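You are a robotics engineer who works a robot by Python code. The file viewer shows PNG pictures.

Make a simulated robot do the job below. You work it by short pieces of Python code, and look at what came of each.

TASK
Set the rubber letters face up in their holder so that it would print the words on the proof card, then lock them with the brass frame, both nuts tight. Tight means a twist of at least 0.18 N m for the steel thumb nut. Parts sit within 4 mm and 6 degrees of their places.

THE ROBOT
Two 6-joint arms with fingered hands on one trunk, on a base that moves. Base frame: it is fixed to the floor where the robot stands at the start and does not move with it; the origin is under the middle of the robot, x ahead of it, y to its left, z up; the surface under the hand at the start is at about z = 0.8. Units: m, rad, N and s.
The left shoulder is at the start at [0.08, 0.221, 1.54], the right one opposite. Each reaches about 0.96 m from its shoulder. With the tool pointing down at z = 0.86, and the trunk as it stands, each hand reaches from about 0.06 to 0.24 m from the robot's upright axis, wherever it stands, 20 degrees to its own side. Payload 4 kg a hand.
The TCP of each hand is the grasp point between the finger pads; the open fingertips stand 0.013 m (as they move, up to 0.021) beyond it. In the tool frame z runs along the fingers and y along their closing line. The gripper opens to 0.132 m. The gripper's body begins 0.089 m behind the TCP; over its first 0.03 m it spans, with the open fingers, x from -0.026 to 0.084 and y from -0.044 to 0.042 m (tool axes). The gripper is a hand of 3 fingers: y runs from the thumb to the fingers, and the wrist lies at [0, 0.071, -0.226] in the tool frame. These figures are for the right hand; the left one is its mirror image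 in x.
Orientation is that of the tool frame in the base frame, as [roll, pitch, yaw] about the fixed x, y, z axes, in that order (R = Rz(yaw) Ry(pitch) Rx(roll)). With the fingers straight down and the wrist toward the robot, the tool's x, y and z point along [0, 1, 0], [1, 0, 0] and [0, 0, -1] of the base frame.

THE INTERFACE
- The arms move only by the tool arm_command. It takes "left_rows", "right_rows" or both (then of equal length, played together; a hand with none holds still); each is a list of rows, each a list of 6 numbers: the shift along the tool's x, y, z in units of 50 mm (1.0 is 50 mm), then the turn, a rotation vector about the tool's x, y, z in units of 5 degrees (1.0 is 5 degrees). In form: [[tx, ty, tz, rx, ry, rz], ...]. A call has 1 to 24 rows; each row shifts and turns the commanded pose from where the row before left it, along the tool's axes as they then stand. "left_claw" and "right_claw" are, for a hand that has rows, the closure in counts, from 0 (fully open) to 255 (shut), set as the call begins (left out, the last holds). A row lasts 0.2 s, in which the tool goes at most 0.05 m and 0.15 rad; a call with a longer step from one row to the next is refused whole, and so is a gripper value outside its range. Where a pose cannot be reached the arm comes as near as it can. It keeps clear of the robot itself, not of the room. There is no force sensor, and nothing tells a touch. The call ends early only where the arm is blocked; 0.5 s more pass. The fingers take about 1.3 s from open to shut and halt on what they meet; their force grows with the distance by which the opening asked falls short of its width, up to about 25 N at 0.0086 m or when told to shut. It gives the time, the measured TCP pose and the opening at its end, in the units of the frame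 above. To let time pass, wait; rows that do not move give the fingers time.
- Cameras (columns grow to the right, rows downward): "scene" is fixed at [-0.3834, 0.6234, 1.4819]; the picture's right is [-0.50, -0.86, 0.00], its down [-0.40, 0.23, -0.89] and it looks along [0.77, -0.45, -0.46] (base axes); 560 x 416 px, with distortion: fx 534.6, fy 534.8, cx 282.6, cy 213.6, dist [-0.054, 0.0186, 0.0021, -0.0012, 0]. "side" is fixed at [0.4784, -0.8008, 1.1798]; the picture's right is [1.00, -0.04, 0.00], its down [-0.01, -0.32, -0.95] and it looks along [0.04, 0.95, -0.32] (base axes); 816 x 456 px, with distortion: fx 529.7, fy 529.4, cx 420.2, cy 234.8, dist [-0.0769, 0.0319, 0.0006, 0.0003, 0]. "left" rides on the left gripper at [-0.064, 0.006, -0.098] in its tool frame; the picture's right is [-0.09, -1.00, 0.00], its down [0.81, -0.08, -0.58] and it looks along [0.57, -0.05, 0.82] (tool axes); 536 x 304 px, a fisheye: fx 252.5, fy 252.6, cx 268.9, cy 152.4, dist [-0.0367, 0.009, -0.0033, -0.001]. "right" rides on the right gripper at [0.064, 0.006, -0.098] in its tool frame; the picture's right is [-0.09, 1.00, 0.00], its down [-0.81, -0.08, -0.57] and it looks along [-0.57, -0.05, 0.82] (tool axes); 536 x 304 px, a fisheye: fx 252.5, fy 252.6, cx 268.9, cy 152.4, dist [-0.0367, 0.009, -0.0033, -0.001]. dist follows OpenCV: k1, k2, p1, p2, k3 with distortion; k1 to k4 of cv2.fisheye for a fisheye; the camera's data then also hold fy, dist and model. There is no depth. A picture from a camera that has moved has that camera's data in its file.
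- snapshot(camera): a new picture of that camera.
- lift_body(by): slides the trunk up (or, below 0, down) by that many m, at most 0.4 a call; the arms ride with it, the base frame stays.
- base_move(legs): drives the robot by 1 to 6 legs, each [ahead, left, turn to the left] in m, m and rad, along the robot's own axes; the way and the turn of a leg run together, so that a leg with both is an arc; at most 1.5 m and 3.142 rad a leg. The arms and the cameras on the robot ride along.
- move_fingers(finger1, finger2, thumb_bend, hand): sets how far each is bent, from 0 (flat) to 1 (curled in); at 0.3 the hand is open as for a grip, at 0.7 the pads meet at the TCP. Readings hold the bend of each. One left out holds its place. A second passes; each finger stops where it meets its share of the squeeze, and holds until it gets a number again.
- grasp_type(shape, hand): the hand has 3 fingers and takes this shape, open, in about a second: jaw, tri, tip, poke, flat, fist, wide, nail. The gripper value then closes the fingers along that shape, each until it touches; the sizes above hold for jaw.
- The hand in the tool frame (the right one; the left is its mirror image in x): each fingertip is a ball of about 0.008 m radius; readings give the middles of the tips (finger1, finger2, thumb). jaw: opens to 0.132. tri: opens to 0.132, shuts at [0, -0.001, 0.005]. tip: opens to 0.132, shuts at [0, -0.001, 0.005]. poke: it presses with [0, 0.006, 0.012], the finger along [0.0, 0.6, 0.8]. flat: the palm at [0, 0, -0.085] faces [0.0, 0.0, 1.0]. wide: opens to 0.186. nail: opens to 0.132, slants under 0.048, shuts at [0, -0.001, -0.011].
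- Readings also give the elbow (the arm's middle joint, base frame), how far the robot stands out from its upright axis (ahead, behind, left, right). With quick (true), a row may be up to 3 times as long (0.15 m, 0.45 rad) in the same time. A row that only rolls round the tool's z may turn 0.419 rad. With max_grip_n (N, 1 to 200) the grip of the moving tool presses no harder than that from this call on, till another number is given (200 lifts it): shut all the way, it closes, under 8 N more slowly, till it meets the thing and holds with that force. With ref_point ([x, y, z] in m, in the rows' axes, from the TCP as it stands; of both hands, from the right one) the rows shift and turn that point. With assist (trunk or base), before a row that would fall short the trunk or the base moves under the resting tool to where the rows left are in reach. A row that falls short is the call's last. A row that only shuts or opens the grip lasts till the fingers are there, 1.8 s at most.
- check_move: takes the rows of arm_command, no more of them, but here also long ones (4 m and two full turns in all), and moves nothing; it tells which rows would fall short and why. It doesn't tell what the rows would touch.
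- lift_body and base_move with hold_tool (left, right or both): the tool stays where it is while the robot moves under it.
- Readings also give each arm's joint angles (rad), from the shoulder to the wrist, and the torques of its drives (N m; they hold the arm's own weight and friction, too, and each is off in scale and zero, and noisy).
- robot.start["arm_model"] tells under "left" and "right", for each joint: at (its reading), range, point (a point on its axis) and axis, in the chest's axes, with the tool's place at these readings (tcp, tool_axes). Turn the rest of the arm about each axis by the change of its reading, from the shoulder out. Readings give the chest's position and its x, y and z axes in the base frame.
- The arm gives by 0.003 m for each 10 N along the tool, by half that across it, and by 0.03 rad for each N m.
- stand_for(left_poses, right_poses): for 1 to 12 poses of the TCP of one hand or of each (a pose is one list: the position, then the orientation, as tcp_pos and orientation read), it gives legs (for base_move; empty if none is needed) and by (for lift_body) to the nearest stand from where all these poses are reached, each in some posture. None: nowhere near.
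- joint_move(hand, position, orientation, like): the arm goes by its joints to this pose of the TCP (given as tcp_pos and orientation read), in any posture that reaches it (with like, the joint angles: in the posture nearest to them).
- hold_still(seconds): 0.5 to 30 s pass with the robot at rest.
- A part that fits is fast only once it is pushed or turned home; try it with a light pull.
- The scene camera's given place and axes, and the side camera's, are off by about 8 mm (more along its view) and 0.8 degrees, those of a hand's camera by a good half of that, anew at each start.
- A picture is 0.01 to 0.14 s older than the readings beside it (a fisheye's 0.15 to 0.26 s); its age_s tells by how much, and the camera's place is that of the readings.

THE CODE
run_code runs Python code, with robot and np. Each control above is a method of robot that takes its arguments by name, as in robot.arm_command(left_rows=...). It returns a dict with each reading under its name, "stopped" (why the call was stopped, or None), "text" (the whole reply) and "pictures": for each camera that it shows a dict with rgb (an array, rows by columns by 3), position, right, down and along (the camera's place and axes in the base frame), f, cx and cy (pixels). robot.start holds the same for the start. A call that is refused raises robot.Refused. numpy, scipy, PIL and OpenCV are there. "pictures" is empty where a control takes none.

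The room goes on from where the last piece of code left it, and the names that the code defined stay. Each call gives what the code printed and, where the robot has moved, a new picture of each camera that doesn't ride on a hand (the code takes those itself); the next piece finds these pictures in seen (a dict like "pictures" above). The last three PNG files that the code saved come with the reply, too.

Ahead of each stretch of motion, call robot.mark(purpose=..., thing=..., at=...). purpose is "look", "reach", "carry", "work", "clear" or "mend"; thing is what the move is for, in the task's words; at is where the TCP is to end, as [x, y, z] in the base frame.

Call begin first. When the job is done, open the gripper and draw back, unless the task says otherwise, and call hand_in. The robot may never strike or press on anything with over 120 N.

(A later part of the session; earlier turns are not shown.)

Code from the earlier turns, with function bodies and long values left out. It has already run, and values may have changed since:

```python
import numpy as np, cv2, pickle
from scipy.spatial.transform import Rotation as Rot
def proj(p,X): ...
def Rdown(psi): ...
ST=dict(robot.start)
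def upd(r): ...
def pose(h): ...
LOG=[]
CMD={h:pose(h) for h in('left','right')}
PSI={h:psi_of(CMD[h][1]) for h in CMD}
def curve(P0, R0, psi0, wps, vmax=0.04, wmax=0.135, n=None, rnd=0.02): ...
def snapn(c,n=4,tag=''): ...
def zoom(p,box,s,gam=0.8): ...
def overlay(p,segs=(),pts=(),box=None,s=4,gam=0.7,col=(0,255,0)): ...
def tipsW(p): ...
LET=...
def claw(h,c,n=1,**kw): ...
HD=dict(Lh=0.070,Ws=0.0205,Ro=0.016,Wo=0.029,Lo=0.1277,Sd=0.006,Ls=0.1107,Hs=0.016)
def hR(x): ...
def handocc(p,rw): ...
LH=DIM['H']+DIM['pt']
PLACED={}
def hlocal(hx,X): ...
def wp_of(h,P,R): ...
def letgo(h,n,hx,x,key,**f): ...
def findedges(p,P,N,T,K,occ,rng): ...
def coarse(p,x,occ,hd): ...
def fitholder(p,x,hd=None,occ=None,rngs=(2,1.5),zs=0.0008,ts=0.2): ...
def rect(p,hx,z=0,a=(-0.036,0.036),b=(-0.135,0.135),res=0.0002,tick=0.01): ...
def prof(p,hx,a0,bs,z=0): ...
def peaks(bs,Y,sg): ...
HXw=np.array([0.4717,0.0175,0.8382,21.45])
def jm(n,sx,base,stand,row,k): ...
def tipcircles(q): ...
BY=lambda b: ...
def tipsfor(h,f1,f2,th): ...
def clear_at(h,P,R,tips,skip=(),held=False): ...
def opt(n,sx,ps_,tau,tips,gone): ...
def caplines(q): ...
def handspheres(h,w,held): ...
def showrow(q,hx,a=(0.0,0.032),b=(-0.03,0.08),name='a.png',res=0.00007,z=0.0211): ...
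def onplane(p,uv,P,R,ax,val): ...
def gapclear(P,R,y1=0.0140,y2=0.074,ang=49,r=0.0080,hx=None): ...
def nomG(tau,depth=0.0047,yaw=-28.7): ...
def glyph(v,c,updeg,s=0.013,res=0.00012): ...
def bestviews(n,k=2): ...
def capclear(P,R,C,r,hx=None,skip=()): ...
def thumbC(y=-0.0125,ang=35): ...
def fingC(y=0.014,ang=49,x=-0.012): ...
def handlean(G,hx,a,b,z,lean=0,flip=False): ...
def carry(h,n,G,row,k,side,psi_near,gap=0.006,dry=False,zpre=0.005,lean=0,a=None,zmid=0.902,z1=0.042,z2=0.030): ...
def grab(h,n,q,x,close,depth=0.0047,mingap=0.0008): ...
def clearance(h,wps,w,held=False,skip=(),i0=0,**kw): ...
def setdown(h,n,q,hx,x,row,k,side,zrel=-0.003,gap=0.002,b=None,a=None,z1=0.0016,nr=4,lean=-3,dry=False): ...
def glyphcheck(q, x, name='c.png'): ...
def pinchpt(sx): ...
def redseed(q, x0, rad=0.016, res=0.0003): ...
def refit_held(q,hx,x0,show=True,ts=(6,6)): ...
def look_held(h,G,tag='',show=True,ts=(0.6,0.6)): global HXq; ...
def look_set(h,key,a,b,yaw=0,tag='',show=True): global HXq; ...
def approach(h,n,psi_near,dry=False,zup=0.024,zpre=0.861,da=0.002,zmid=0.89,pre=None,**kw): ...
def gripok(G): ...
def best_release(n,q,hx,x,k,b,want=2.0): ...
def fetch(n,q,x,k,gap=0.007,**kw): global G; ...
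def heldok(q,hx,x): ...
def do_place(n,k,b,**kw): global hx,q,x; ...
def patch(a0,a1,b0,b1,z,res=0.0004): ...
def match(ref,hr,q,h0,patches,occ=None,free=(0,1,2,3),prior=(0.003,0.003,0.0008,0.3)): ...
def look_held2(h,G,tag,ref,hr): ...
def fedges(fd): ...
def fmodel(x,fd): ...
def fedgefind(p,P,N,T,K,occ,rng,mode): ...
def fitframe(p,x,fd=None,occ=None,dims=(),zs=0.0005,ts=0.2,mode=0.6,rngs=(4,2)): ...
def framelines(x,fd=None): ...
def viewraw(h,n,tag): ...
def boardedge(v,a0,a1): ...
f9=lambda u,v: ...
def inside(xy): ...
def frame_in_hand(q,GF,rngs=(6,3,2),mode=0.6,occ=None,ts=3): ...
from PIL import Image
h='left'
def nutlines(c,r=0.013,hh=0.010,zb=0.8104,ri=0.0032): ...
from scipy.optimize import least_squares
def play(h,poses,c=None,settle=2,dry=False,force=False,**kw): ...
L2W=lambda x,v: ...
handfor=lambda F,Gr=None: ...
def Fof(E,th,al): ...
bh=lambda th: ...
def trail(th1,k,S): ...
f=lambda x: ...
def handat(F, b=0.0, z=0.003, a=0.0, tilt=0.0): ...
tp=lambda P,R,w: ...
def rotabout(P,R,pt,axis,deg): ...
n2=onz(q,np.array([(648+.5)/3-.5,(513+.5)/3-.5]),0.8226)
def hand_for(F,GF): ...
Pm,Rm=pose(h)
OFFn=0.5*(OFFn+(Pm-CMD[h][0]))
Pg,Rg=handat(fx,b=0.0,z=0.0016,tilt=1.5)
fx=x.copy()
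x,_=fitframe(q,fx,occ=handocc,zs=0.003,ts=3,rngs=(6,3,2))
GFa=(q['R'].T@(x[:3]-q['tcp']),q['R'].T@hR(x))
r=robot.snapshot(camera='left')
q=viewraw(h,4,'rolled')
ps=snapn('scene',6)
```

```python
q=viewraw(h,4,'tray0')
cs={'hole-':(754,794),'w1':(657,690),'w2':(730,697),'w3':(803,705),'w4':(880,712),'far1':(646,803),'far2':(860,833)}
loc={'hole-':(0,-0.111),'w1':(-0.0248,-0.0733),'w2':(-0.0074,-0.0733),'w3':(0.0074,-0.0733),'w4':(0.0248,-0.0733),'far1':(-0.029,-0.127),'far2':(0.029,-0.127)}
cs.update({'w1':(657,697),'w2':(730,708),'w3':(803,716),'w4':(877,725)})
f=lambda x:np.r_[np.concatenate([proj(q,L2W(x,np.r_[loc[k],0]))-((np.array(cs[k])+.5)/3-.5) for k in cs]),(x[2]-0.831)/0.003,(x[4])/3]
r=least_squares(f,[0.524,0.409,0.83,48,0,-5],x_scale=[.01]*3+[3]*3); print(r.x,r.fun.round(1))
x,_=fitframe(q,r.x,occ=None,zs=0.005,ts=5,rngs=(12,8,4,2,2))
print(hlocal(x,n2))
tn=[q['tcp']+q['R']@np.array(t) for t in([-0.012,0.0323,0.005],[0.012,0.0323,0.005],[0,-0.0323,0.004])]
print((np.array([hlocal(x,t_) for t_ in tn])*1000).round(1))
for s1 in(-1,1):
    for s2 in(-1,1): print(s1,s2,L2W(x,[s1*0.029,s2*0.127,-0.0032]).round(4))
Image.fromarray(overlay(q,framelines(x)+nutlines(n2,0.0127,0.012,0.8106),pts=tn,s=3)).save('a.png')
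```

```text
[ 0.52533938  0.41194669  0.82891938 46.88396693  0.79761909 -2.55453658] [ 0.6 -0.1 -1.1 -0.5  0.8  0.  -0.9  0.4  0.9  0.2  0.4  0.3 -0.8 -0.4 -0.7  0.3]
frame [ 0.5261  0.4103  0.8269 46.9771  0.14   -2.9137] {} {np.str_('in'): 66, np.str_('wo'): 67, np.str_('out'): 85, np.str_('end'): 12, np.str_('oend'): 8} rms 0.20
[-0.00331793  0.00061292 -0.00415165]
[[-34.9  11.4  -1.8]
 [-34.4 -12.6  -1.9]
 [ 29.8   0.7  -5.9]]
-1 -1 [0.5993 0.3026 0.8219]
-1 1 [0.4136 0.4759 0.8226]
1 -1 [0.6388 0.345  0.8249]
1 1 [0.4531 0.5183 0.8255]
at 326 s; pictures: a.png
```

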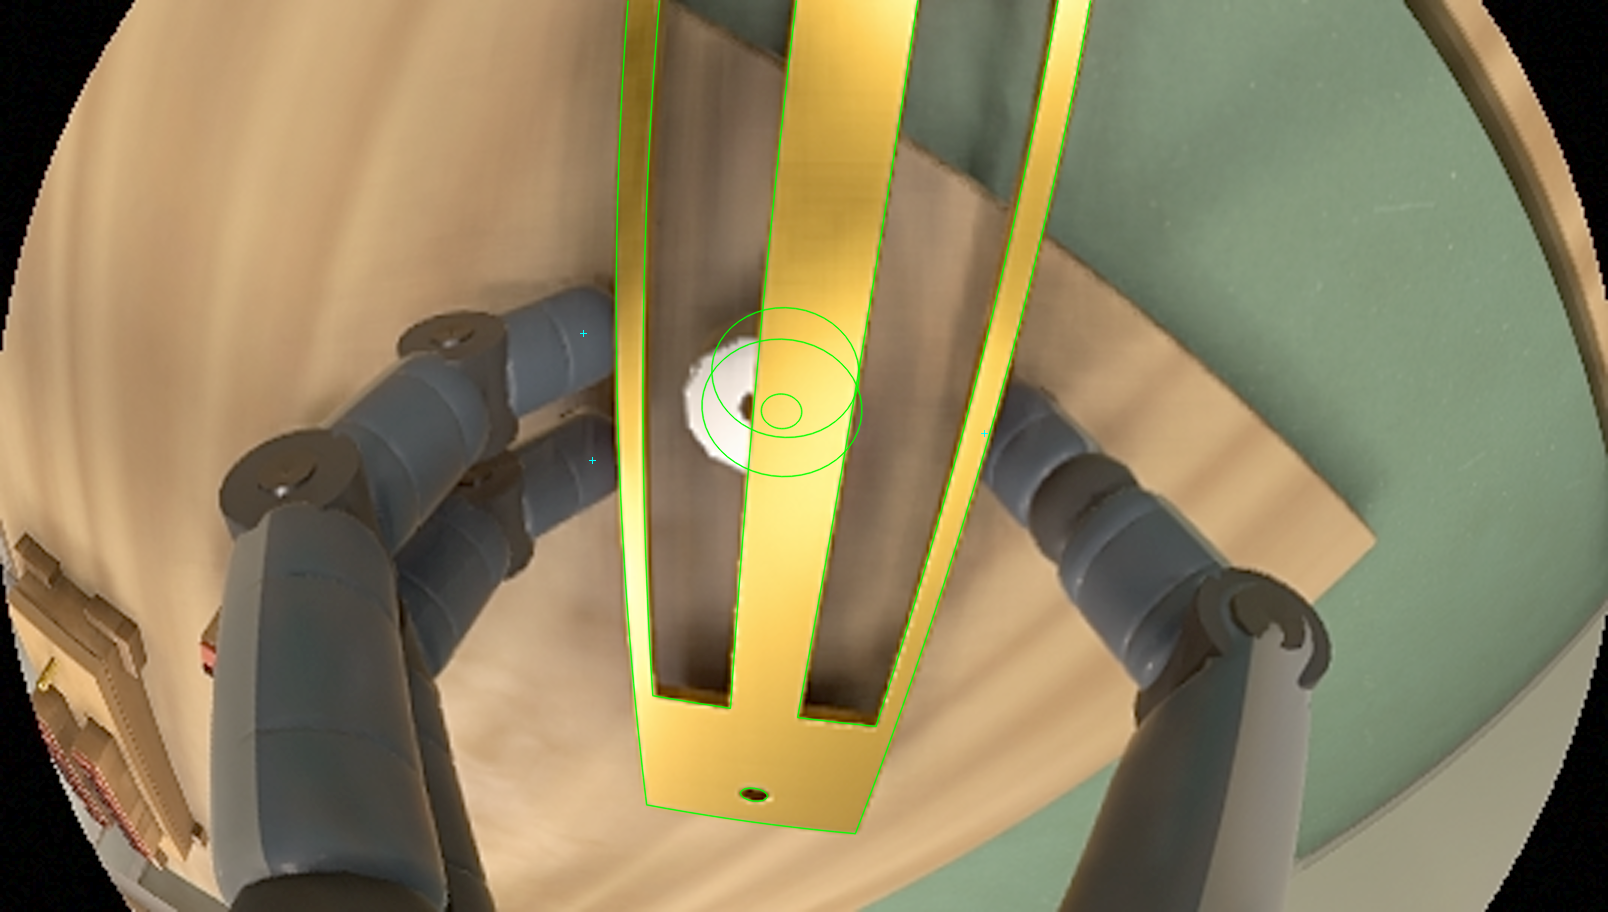

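```python
r=upd(robot.hold_still(seconds=0.5)); print(ST['time_s'],ST['left_grip_width'],ST['left_fingertips'],ST['left_bend'],ST['left_joint torques'],pose(h)[0],CMD[h][0])
q=viewraw(h,4,'tray1')
x,_=fitframe(q,x,occ=None,zs=0.005,ts=5,rngs=(6,4,2,2))
print((np.array([hlocal(x,t_) for t_ in tipsW(q)])*1000).round(1))
Image.fromarray(overlay(q,tipcircles(q),pts=tipsW(q),box=(130,80,390,190),s=6,gam=0.55)).save('a.png')
idx={LOG[k].get('tag'):k for k in range(len(LOG))}
tiles=[]
for t in('levelF7','atF8'):
    v=LOG[idx[t]]['view']; im=overlay(v,tipcircles(v),pts=tipsW(v),box=(130,80,390,190),s=6,gam=0.55); cv2.putText(im,t,(4,20),0,0.8,(255,255,0),2); tiles.append(im)
Image.fromarray(np.vstack(tiles)).save('b.png')
```

```text
326.0 0.0523 [[-0.012, 0.0351, 0.006], [0.0121, 0.0346, 0.006], [0.0004, -0.0349, 0.0036]] [0.54, 0.53, 0.55] [1.36, 10.98, -0.36, 7.91, -0.58, 0.22, -0.43] [0.5239 0.4088 0.828 ] [0.52278803 0.40979078 0.82765396]
frame [ 0.5238  0.4084  0.8279 47.122   0.4622 -4.8053] {} {np.str_('in'): 66, np.str_('wo'): 67, np.str_('out'): 85, np.str_('end'): 12, np.str_('oend'): 9} rms 0.20
[[-35.4  11.6  -2.1]
 [-34.4 -12.5  -2.1]
 [ 34.7   0.4  -7.4]]
at 326 s; pictures: scene, side, a.png, b.png
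```

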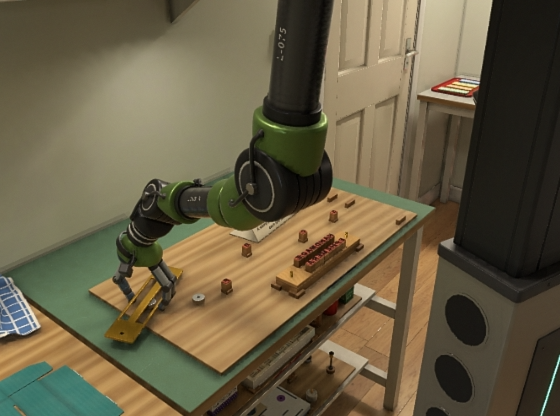

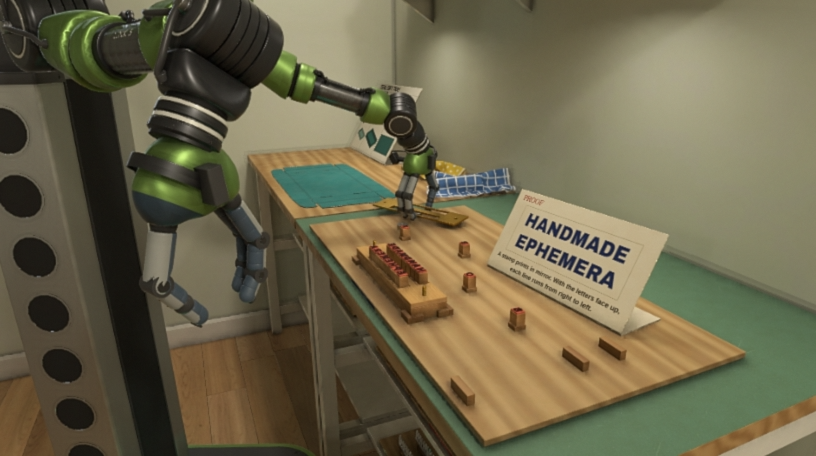

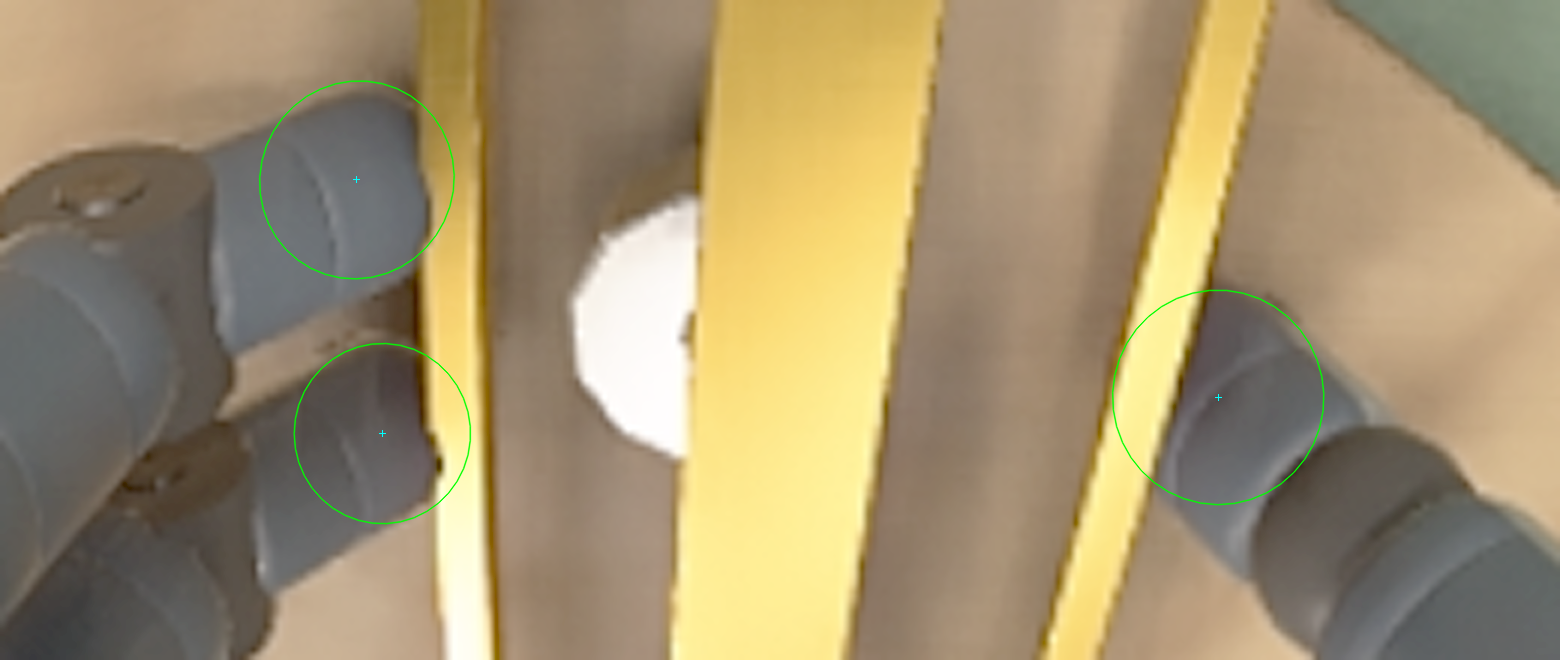

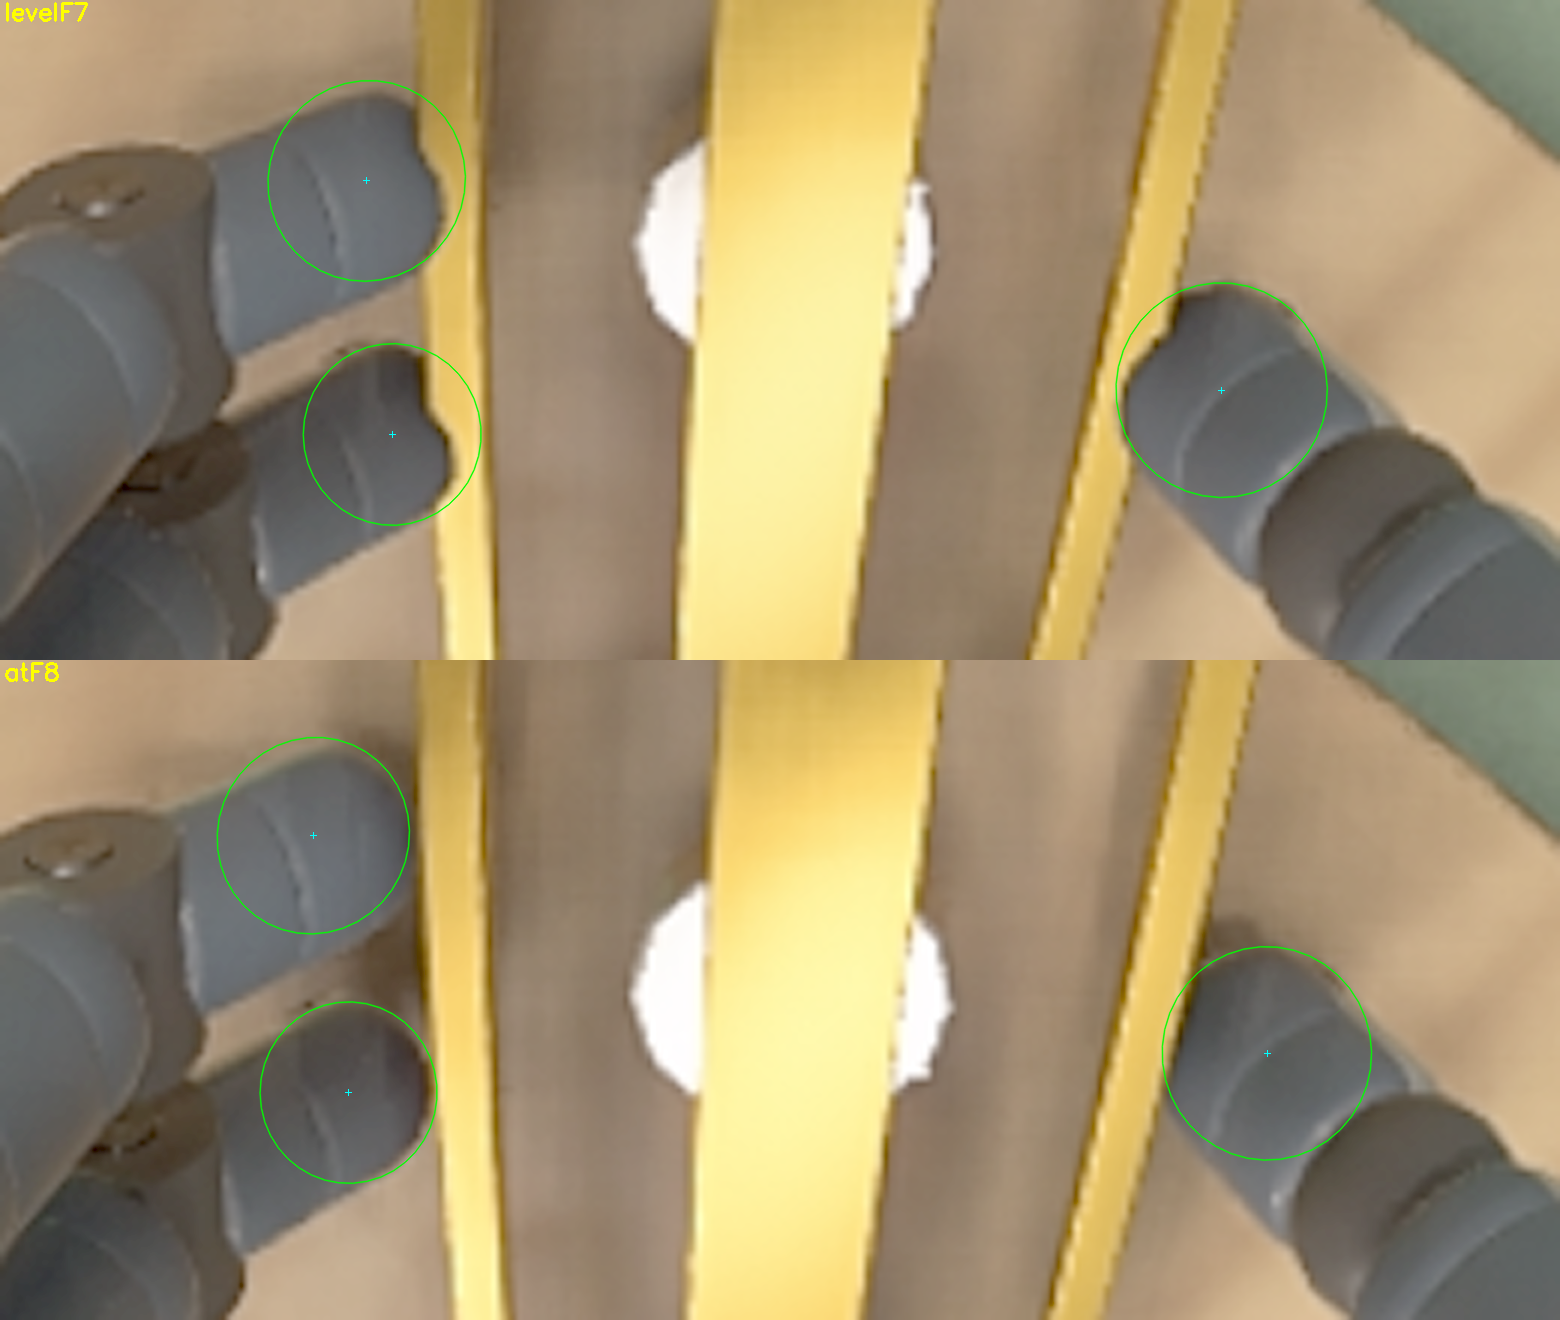

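```python
fx=np.r_[x[:2],0.8261,x[3],0,0]
OFFn=np.array([0.0013,-0.0013,0.0002])
Pg,Rg=handat(fx,b=0.0,z=0.0030,tilt=0.5)
print((Pg-OFFn-CMD[h][0]).round(4),np.degrees(Rot.from_matrix(CMD[h][1].T@Rg).as_rotvec()).round(2))
robot.mark(purpose='mend',thing='brass frame',at=[float(v) for v in Pg-OFFn])
play(h,[CMD[h],CMD[h]]+curve(*CMD[h],PSI[h],[wp_of(h,Pg-OFFn,Rg)],n=2),c=137,settle=3,max_grip_n=9)
q=viewraw(h,4,'atF9')
x,_=fitframe(q,fx,occ=handocc,zs=0.003,ts=3,rngs=(8,6,3,2))
print((np.array([hlocal(x,t_) for t_ in tipsW(q)])*1000).round(1), ST['left_fingertips'], ST['left_joint torques'])
GFa=(q['R'].T@(x[:3]-q['tcp']),q['R'].T@hR(x)); print((GFa[0]*1000).round(2),np.degrees(Rot.from_matrix(GFa[1]@Rdown(-180)).as_rotvec()).round(2))
Image.fromarray(overlay(q,framelines(x),pts=tipsW(q),s=2)).save('a.png')
```

```text
[-0.0003 -0.0001  0.0012] [ 1.   -0.02  1.04]
left t 328.2 at [0.5238 0.408  0.829 ] err mm [ 1.3 -1.7  0.1] deg [0.08 0.16 0.08] w 0.0605 cz 1.5769
frame [ 0.5242  0.4085  0.8267 47.1491  0.0725  0.6328] {} {np.str_('in'): 66, np.str_('wo'): 67, np.str_('out'): 79, np.str_('end'): 12, np.str_('oend'): 3} rms 0.15
[[-39.9  12.1  -2.7]
 [-38.7 -11.7  -2.6]
 [ 38.8   0.3  -1.6]] [[-0.0122, 0.0392, 0.005], [0.0116, 0.038, 0.0048], [-0.0003, -0.0395, 0.004]] [1.58, 10.03, 0.06, 8.06, -0.41, 0.12, -0.52]
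[-0.05 -0.71  2.3 ] [-0.08  0.1   0.05]
at 328 s; pictures: scene, side, a.png
```

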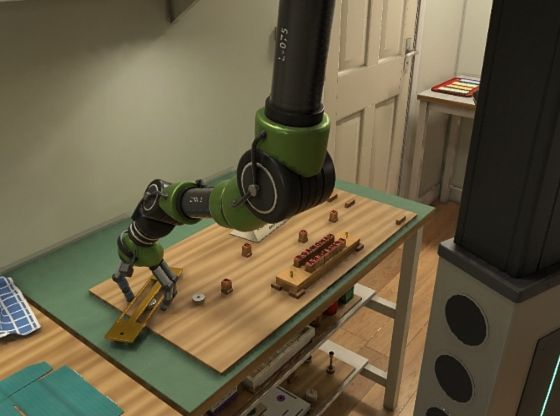

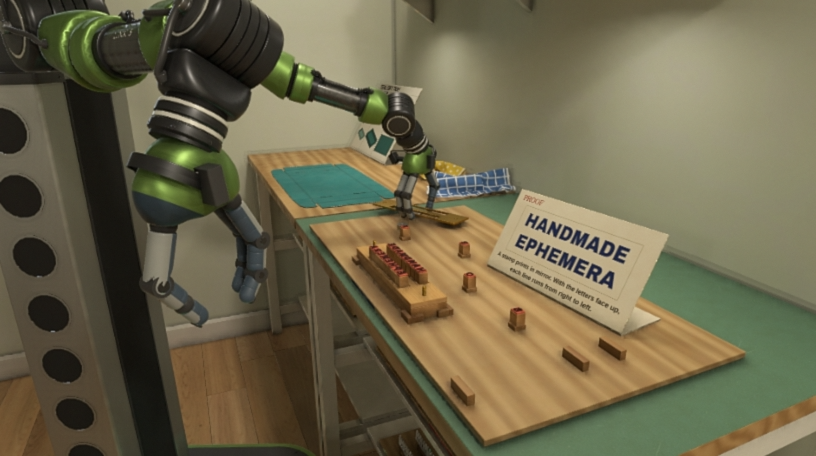

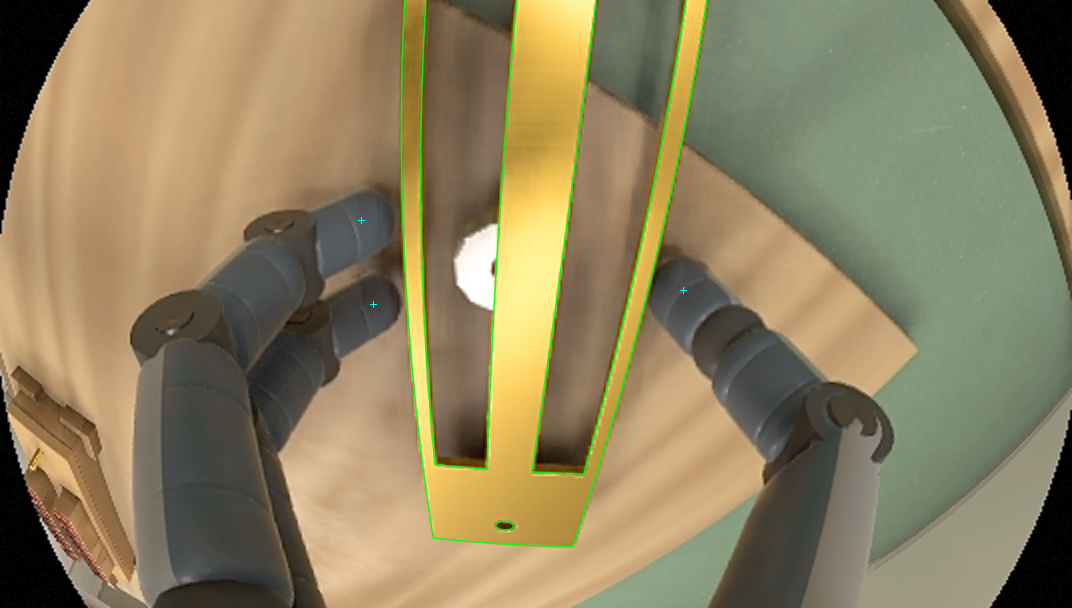

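```python
fx=x.copy()
P0,R0=CMD[h]
robot.mark(purpose='reach',thing='brass frame',at=[float(v) for v in P0])
play(h,[(P0+np.array([0,0,0.0005]),R0)],settle=0)
claw(h,163,n=3,max_grip_n=15)
q=viewraw(h,4,'gripF9')
x,GFb=frame_in_hand(q,GFa,rngs=(6,3,2))
Image.fromarray(overlay(q,pts=tipsW(q),box=(130,80,390,190),s=6,gam=0.55)).save('a.png')
```

```text
left t 328.5 at [0.5237 0.4081 0.8291] err mm [ 1.2 -1.6 -0.3] deg [0.08 0.16 0.08] w 0.0605 cz 1.5769
claw 163 t 329.7 w 0.0533 [[-0.012, 0.034, 0.0058], [0.0121, 0.0346, 0.0055], [-0.0004, -0.0348, 0.0046]] [0.54, 0.54, 0.53] None
frame [ 0.5232  0.4078  0.8268 47.0037  0.0462  0.1578] {} {np.str_('in'): 66, np.str_('wo'): 56, np.str_('out'): 69, np.str_('end'): 12, np.str_('oend'): 4} rms 0.14
in hand [0.04 0.29 2.18] [0.39 0.13 0.08] tips [[-33.8, 12.0, -3.4], [-34.3, -12.1, -3.1], [35.1, 0.5, -2.7]]
at 330 s; pictures: scene, side, a.png
```

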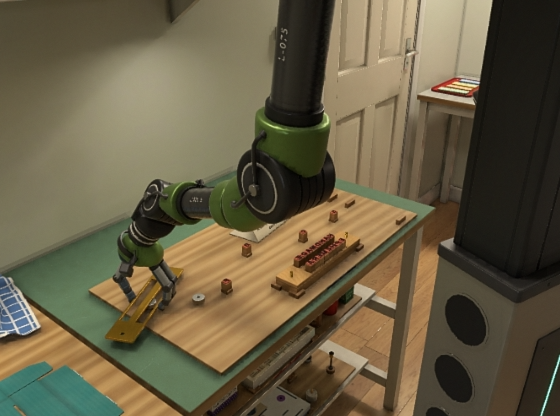

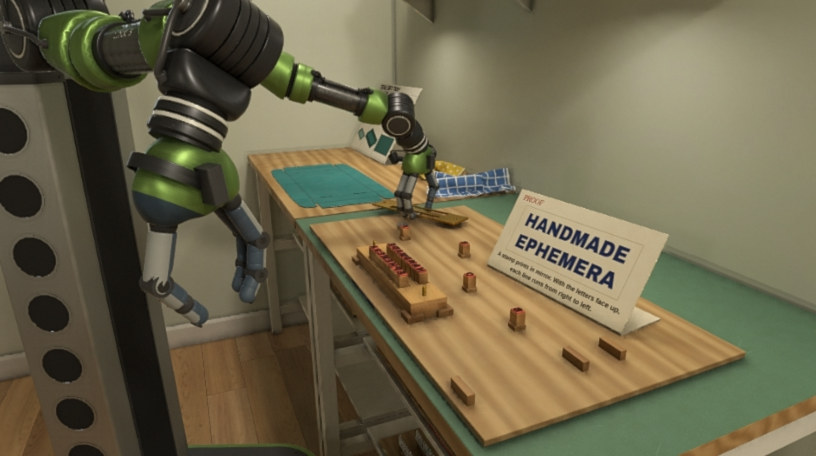

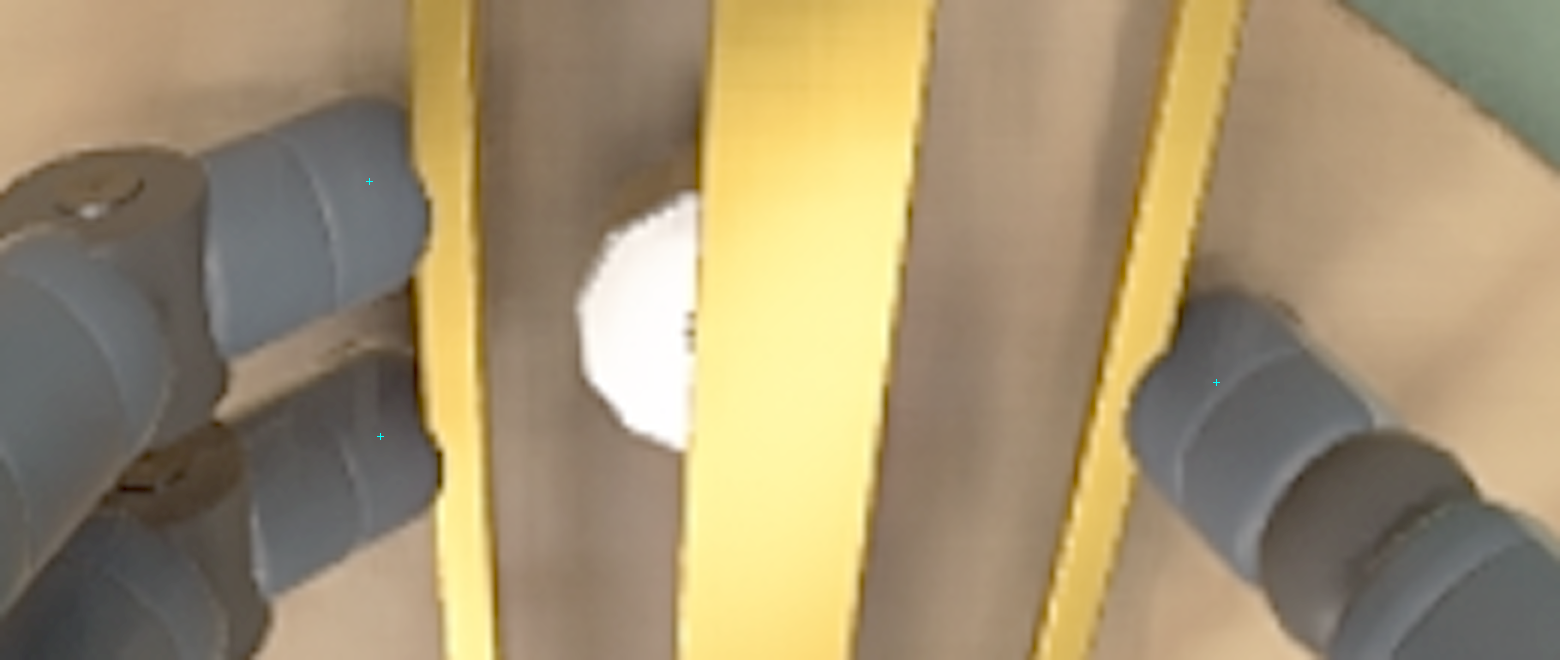

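```python
P0,R0=CMD[h]; P1=P0+np.array([0,0,0.009])
robot.mark(purpose='carry',thing='brass frame',at=[float(v) for v in P1])
play(h,curve(P0,R0,PSI[h],[wp_of(h,P1,R0)],n=4),settle=3)
q=viewraw(h,4,'liftF9')
x,GFc=frame_in_hand(q,GFb,rngs=(8,6,3,2))
Image.fromarray(overlay(q,pts=tipsW(q),box=(130,80,390,190),s=6,gam=0.55)).save('a.png')
print(LET, HD, LH)
```

```text
left t 331.2 at [0.5242 0.4083 0.8375] err mm [ 1.7 -1.4 -0.9] deg [0.08 0.16 0.08] w 0.0531 cz 1.5769
frame [ 0.5241  0.4079  0.8348 47.119  -1.2886 -0.0767] {} {np.str_('in'): 66, np.str_('wo'): 56, np.str_('out'): 69, np.str_('end'): 12, np.str_('oend'): 6} rms 0.12
in hand [0.27 0.34 2.68] [0.63 1.46 0.09] tips [[-33.7, 12.3, -2.4], [-34.3, -11.8, -2.8], [35.1, 0.8, -2.3]]
{'F': (np.float64(0.48924379505646337), np.float64(0.24679948238018604), 20), 'O': (np.float64(0.5903562383317315), np.float64(-0.010602208800731714), 22), 'S': (np.float64(0.6411176754558466), np.float64(-0.13932746108770774), 25), 'X2': (np.float64(0.600206539334699), np.float64(0.14266662982268155), 20)} {'Lh': 0.0726, 'Ws': np.float64(0.020761939685936086), 'Ro': np.float64(0.0160419389986951), 'Wo': np.float64(0.029434680274436374), 'Lo': 0.1285, 'Sd': 0.007, 'Ls': 0.1104, 'Hs': 0.016} 0.0281
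at 331 s; pictures: scene, side, a.png
```

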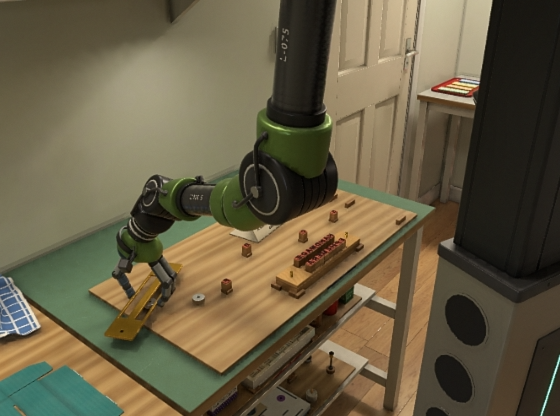

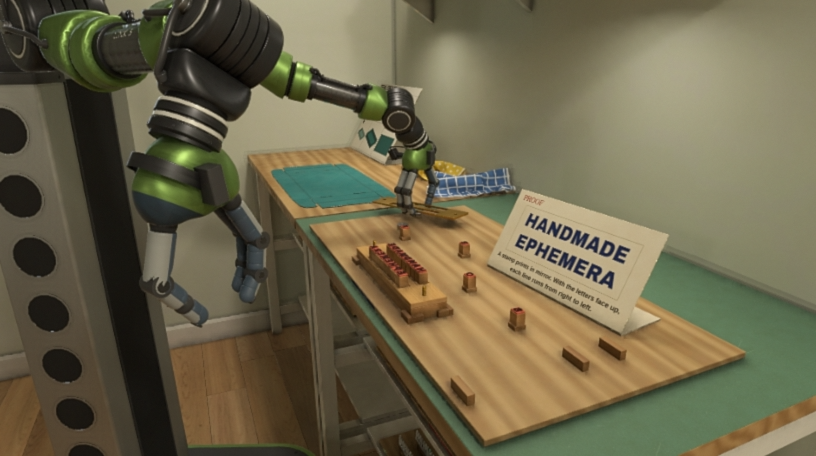

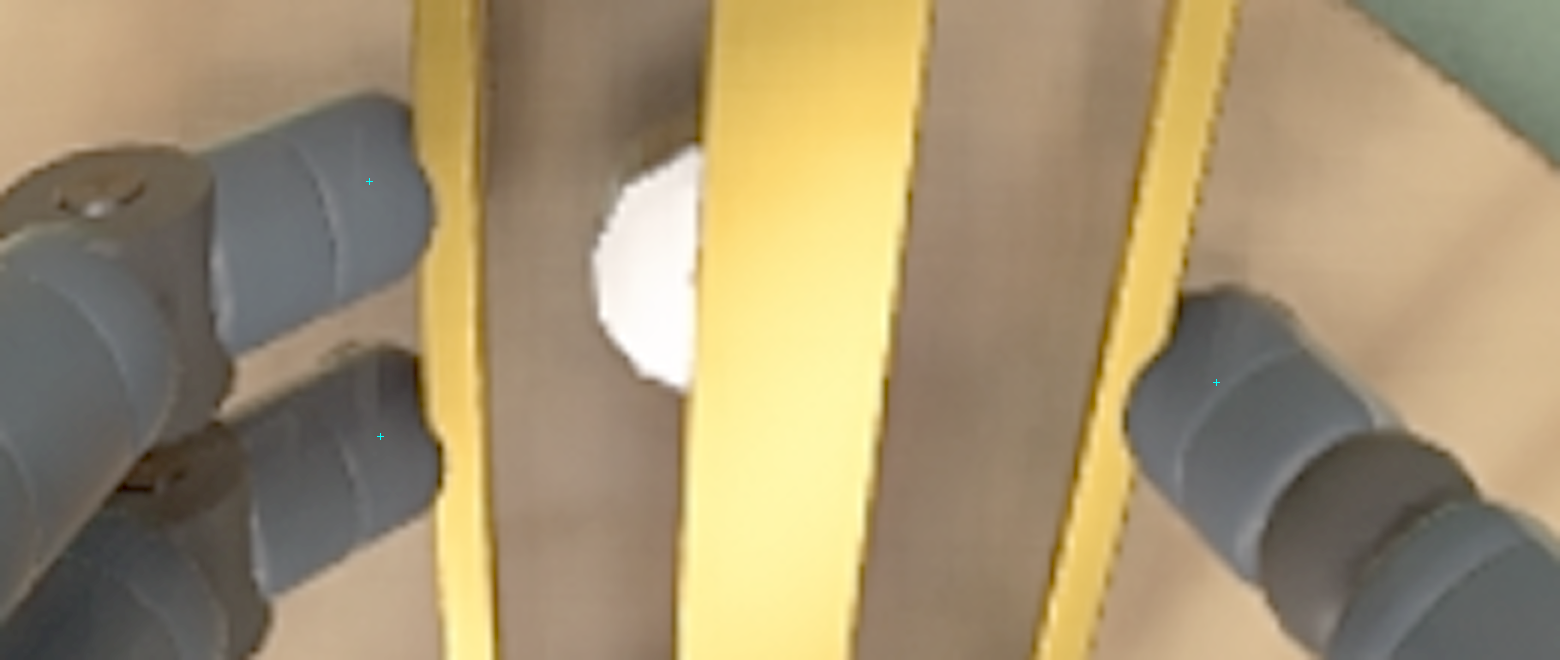

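```python
OFFn=np.array([0.0014,-0.0014,0.0])
Ft=np.r_[0.515,0.392,0.868,33,0,0]
P1,R1=hand_for(Ft,GFc)
def eased(P0,R0,psi0,w,n):
    C=curve(P0,R0,psi0,w,n=200); s=(1-np.cos(np.linspace(0,np.pi,n+1)[1:]))/2
    return [C[min(199,max(0,int(round(u*200))-1))] for u in s]
poses=eased(*CMD[h],PSI[h],[wp_of(h,P1,R1)],7)
print(play(h,poses,dry=True))
robot.mark(purpose='carry',thing='brass frame',at=[float(v) for v in P1])
play(h,poses,settle=2)
q=viewraw(h,4,'upF9')
x,GFd=frame_in_hand(q,GFc,rngs=(8,6,3,2))
Image.fromarray(overlay(q,framelines(x),s=3)).save('a.png')
```

```text
left rows 9 least margin 0.385 joint 6 row 6 jump 0.08 end [ 0.22 -0.08  0.    1.46 -0.35 -0.76 -2.62] step mm 8.2 deg 3.1
every row is in reach
left t 333.1 at [0.5158 0.3918 0.8696] err mm [ 2.  -2.  -1.1] deg [-0.16 -0.12  0.14] w 0.0531 cz 1.5768
frame [ 0.5155  0.3918  0.867  33.1661 -0.1097  0.0564] {} {np.str_('in'): 66, np.str_('wo'): 56, np.str_('out'): 76, np.str_('end'): 12, np.str_('oend'): 13} rms 0.18
in hand [-0.09  0.28  2.63] [0.55 1.37 0.06] tips [[-33.8, 11.9, -2.6], [-34.3, -12.2, -2.8], [35.1, 0.4, -2.3]]
at 333 s; pictures: scene, side, a.png
```

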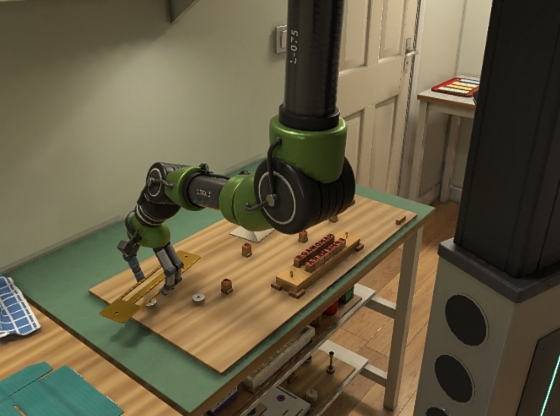

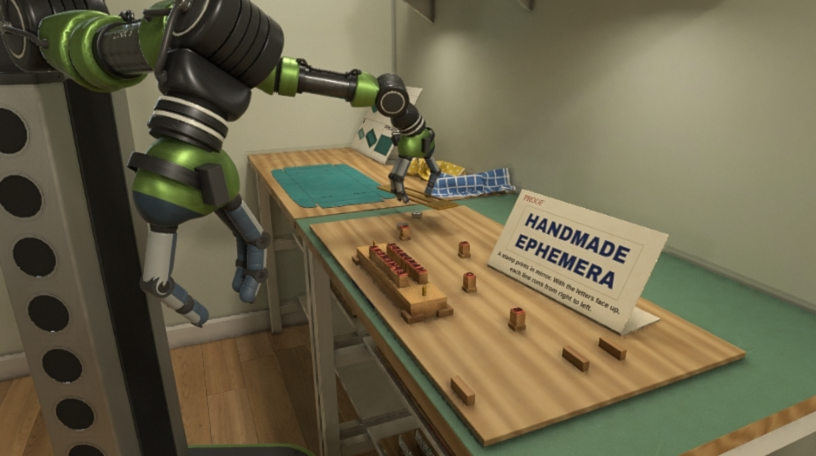

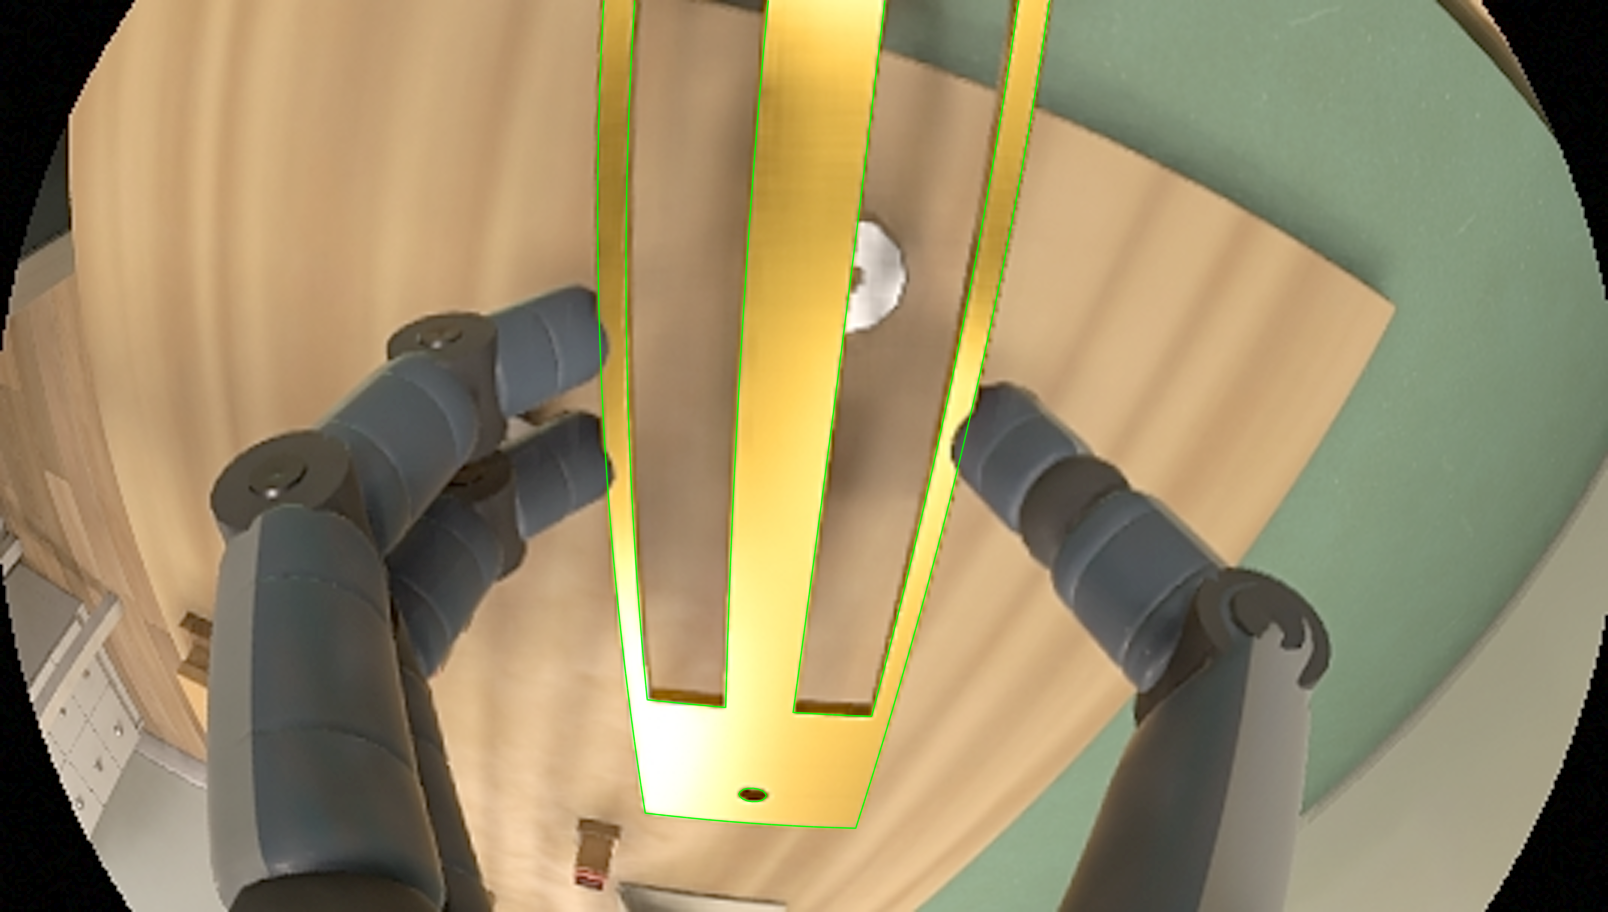

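```python
OFFn=np.array([0.0015,-0.0015,-0.0003])
Ft=np.r_[HXw[:2],0.878,HXw[3],0,0]
P1,R1=hand_for(Ft,GFd)
poses=eased(*CMD[h],PSI[h],[wp_of(h,P1,R1)],15)
poses=[(P+[0,0,0.005*np.sin(np.pi*(i+1)/15)],R) for i,(P,R) in enumerate(poses)]
print(play(h,poses,dry=True))
robot.mark(purpose='carry',thing='brass frame',at=[float(v) for v in P1])
play(h,poses,settle=3)
q=viewraw(h,5,'overH')
x,GFe=frame_in_hand(q,GFd,rngs=(4,3,2))
Image.fromarray(overlay(q,framelines(x),s=3)).save('a.png')
Image.fromarray(zoom(q,(0,0,536,304),3,0.7)).save('b.png')
```

```text
left rows 17 least margin 0.389 joint 6 row 0 jump 0.12 end [-0.82  0.08  0.    1.31 -0.69 -1.2  -1.77] step mm 39.8 deg 1.2
every row is in reach
left t 336.8 at [0.4714 0.0178 0.8786] err mm [ 0.9 -1.2 -2.3] deg [0.15 0.25 0.15] w 0.053 cz 1.5768
frame [ 0.4712  0.0177  0.8754 21.6174 -0.4414 -0.2273] {} {np.str_('in'): 66, np.str_('wo'): 57, np.str_('out'): 71, np.str_('end'): 12, np.str_('oend'): 13} rms 0.21
in hand [0.11 0.14 3.23] [0.95 2.05 0.04] tips [[-33.9, 12.2, -1.6], [-34.5, -11.9, -2.1], [34.9, 0.6, -1.9]]
at 337 s; pictures: scene, side, a.png, b.png
```

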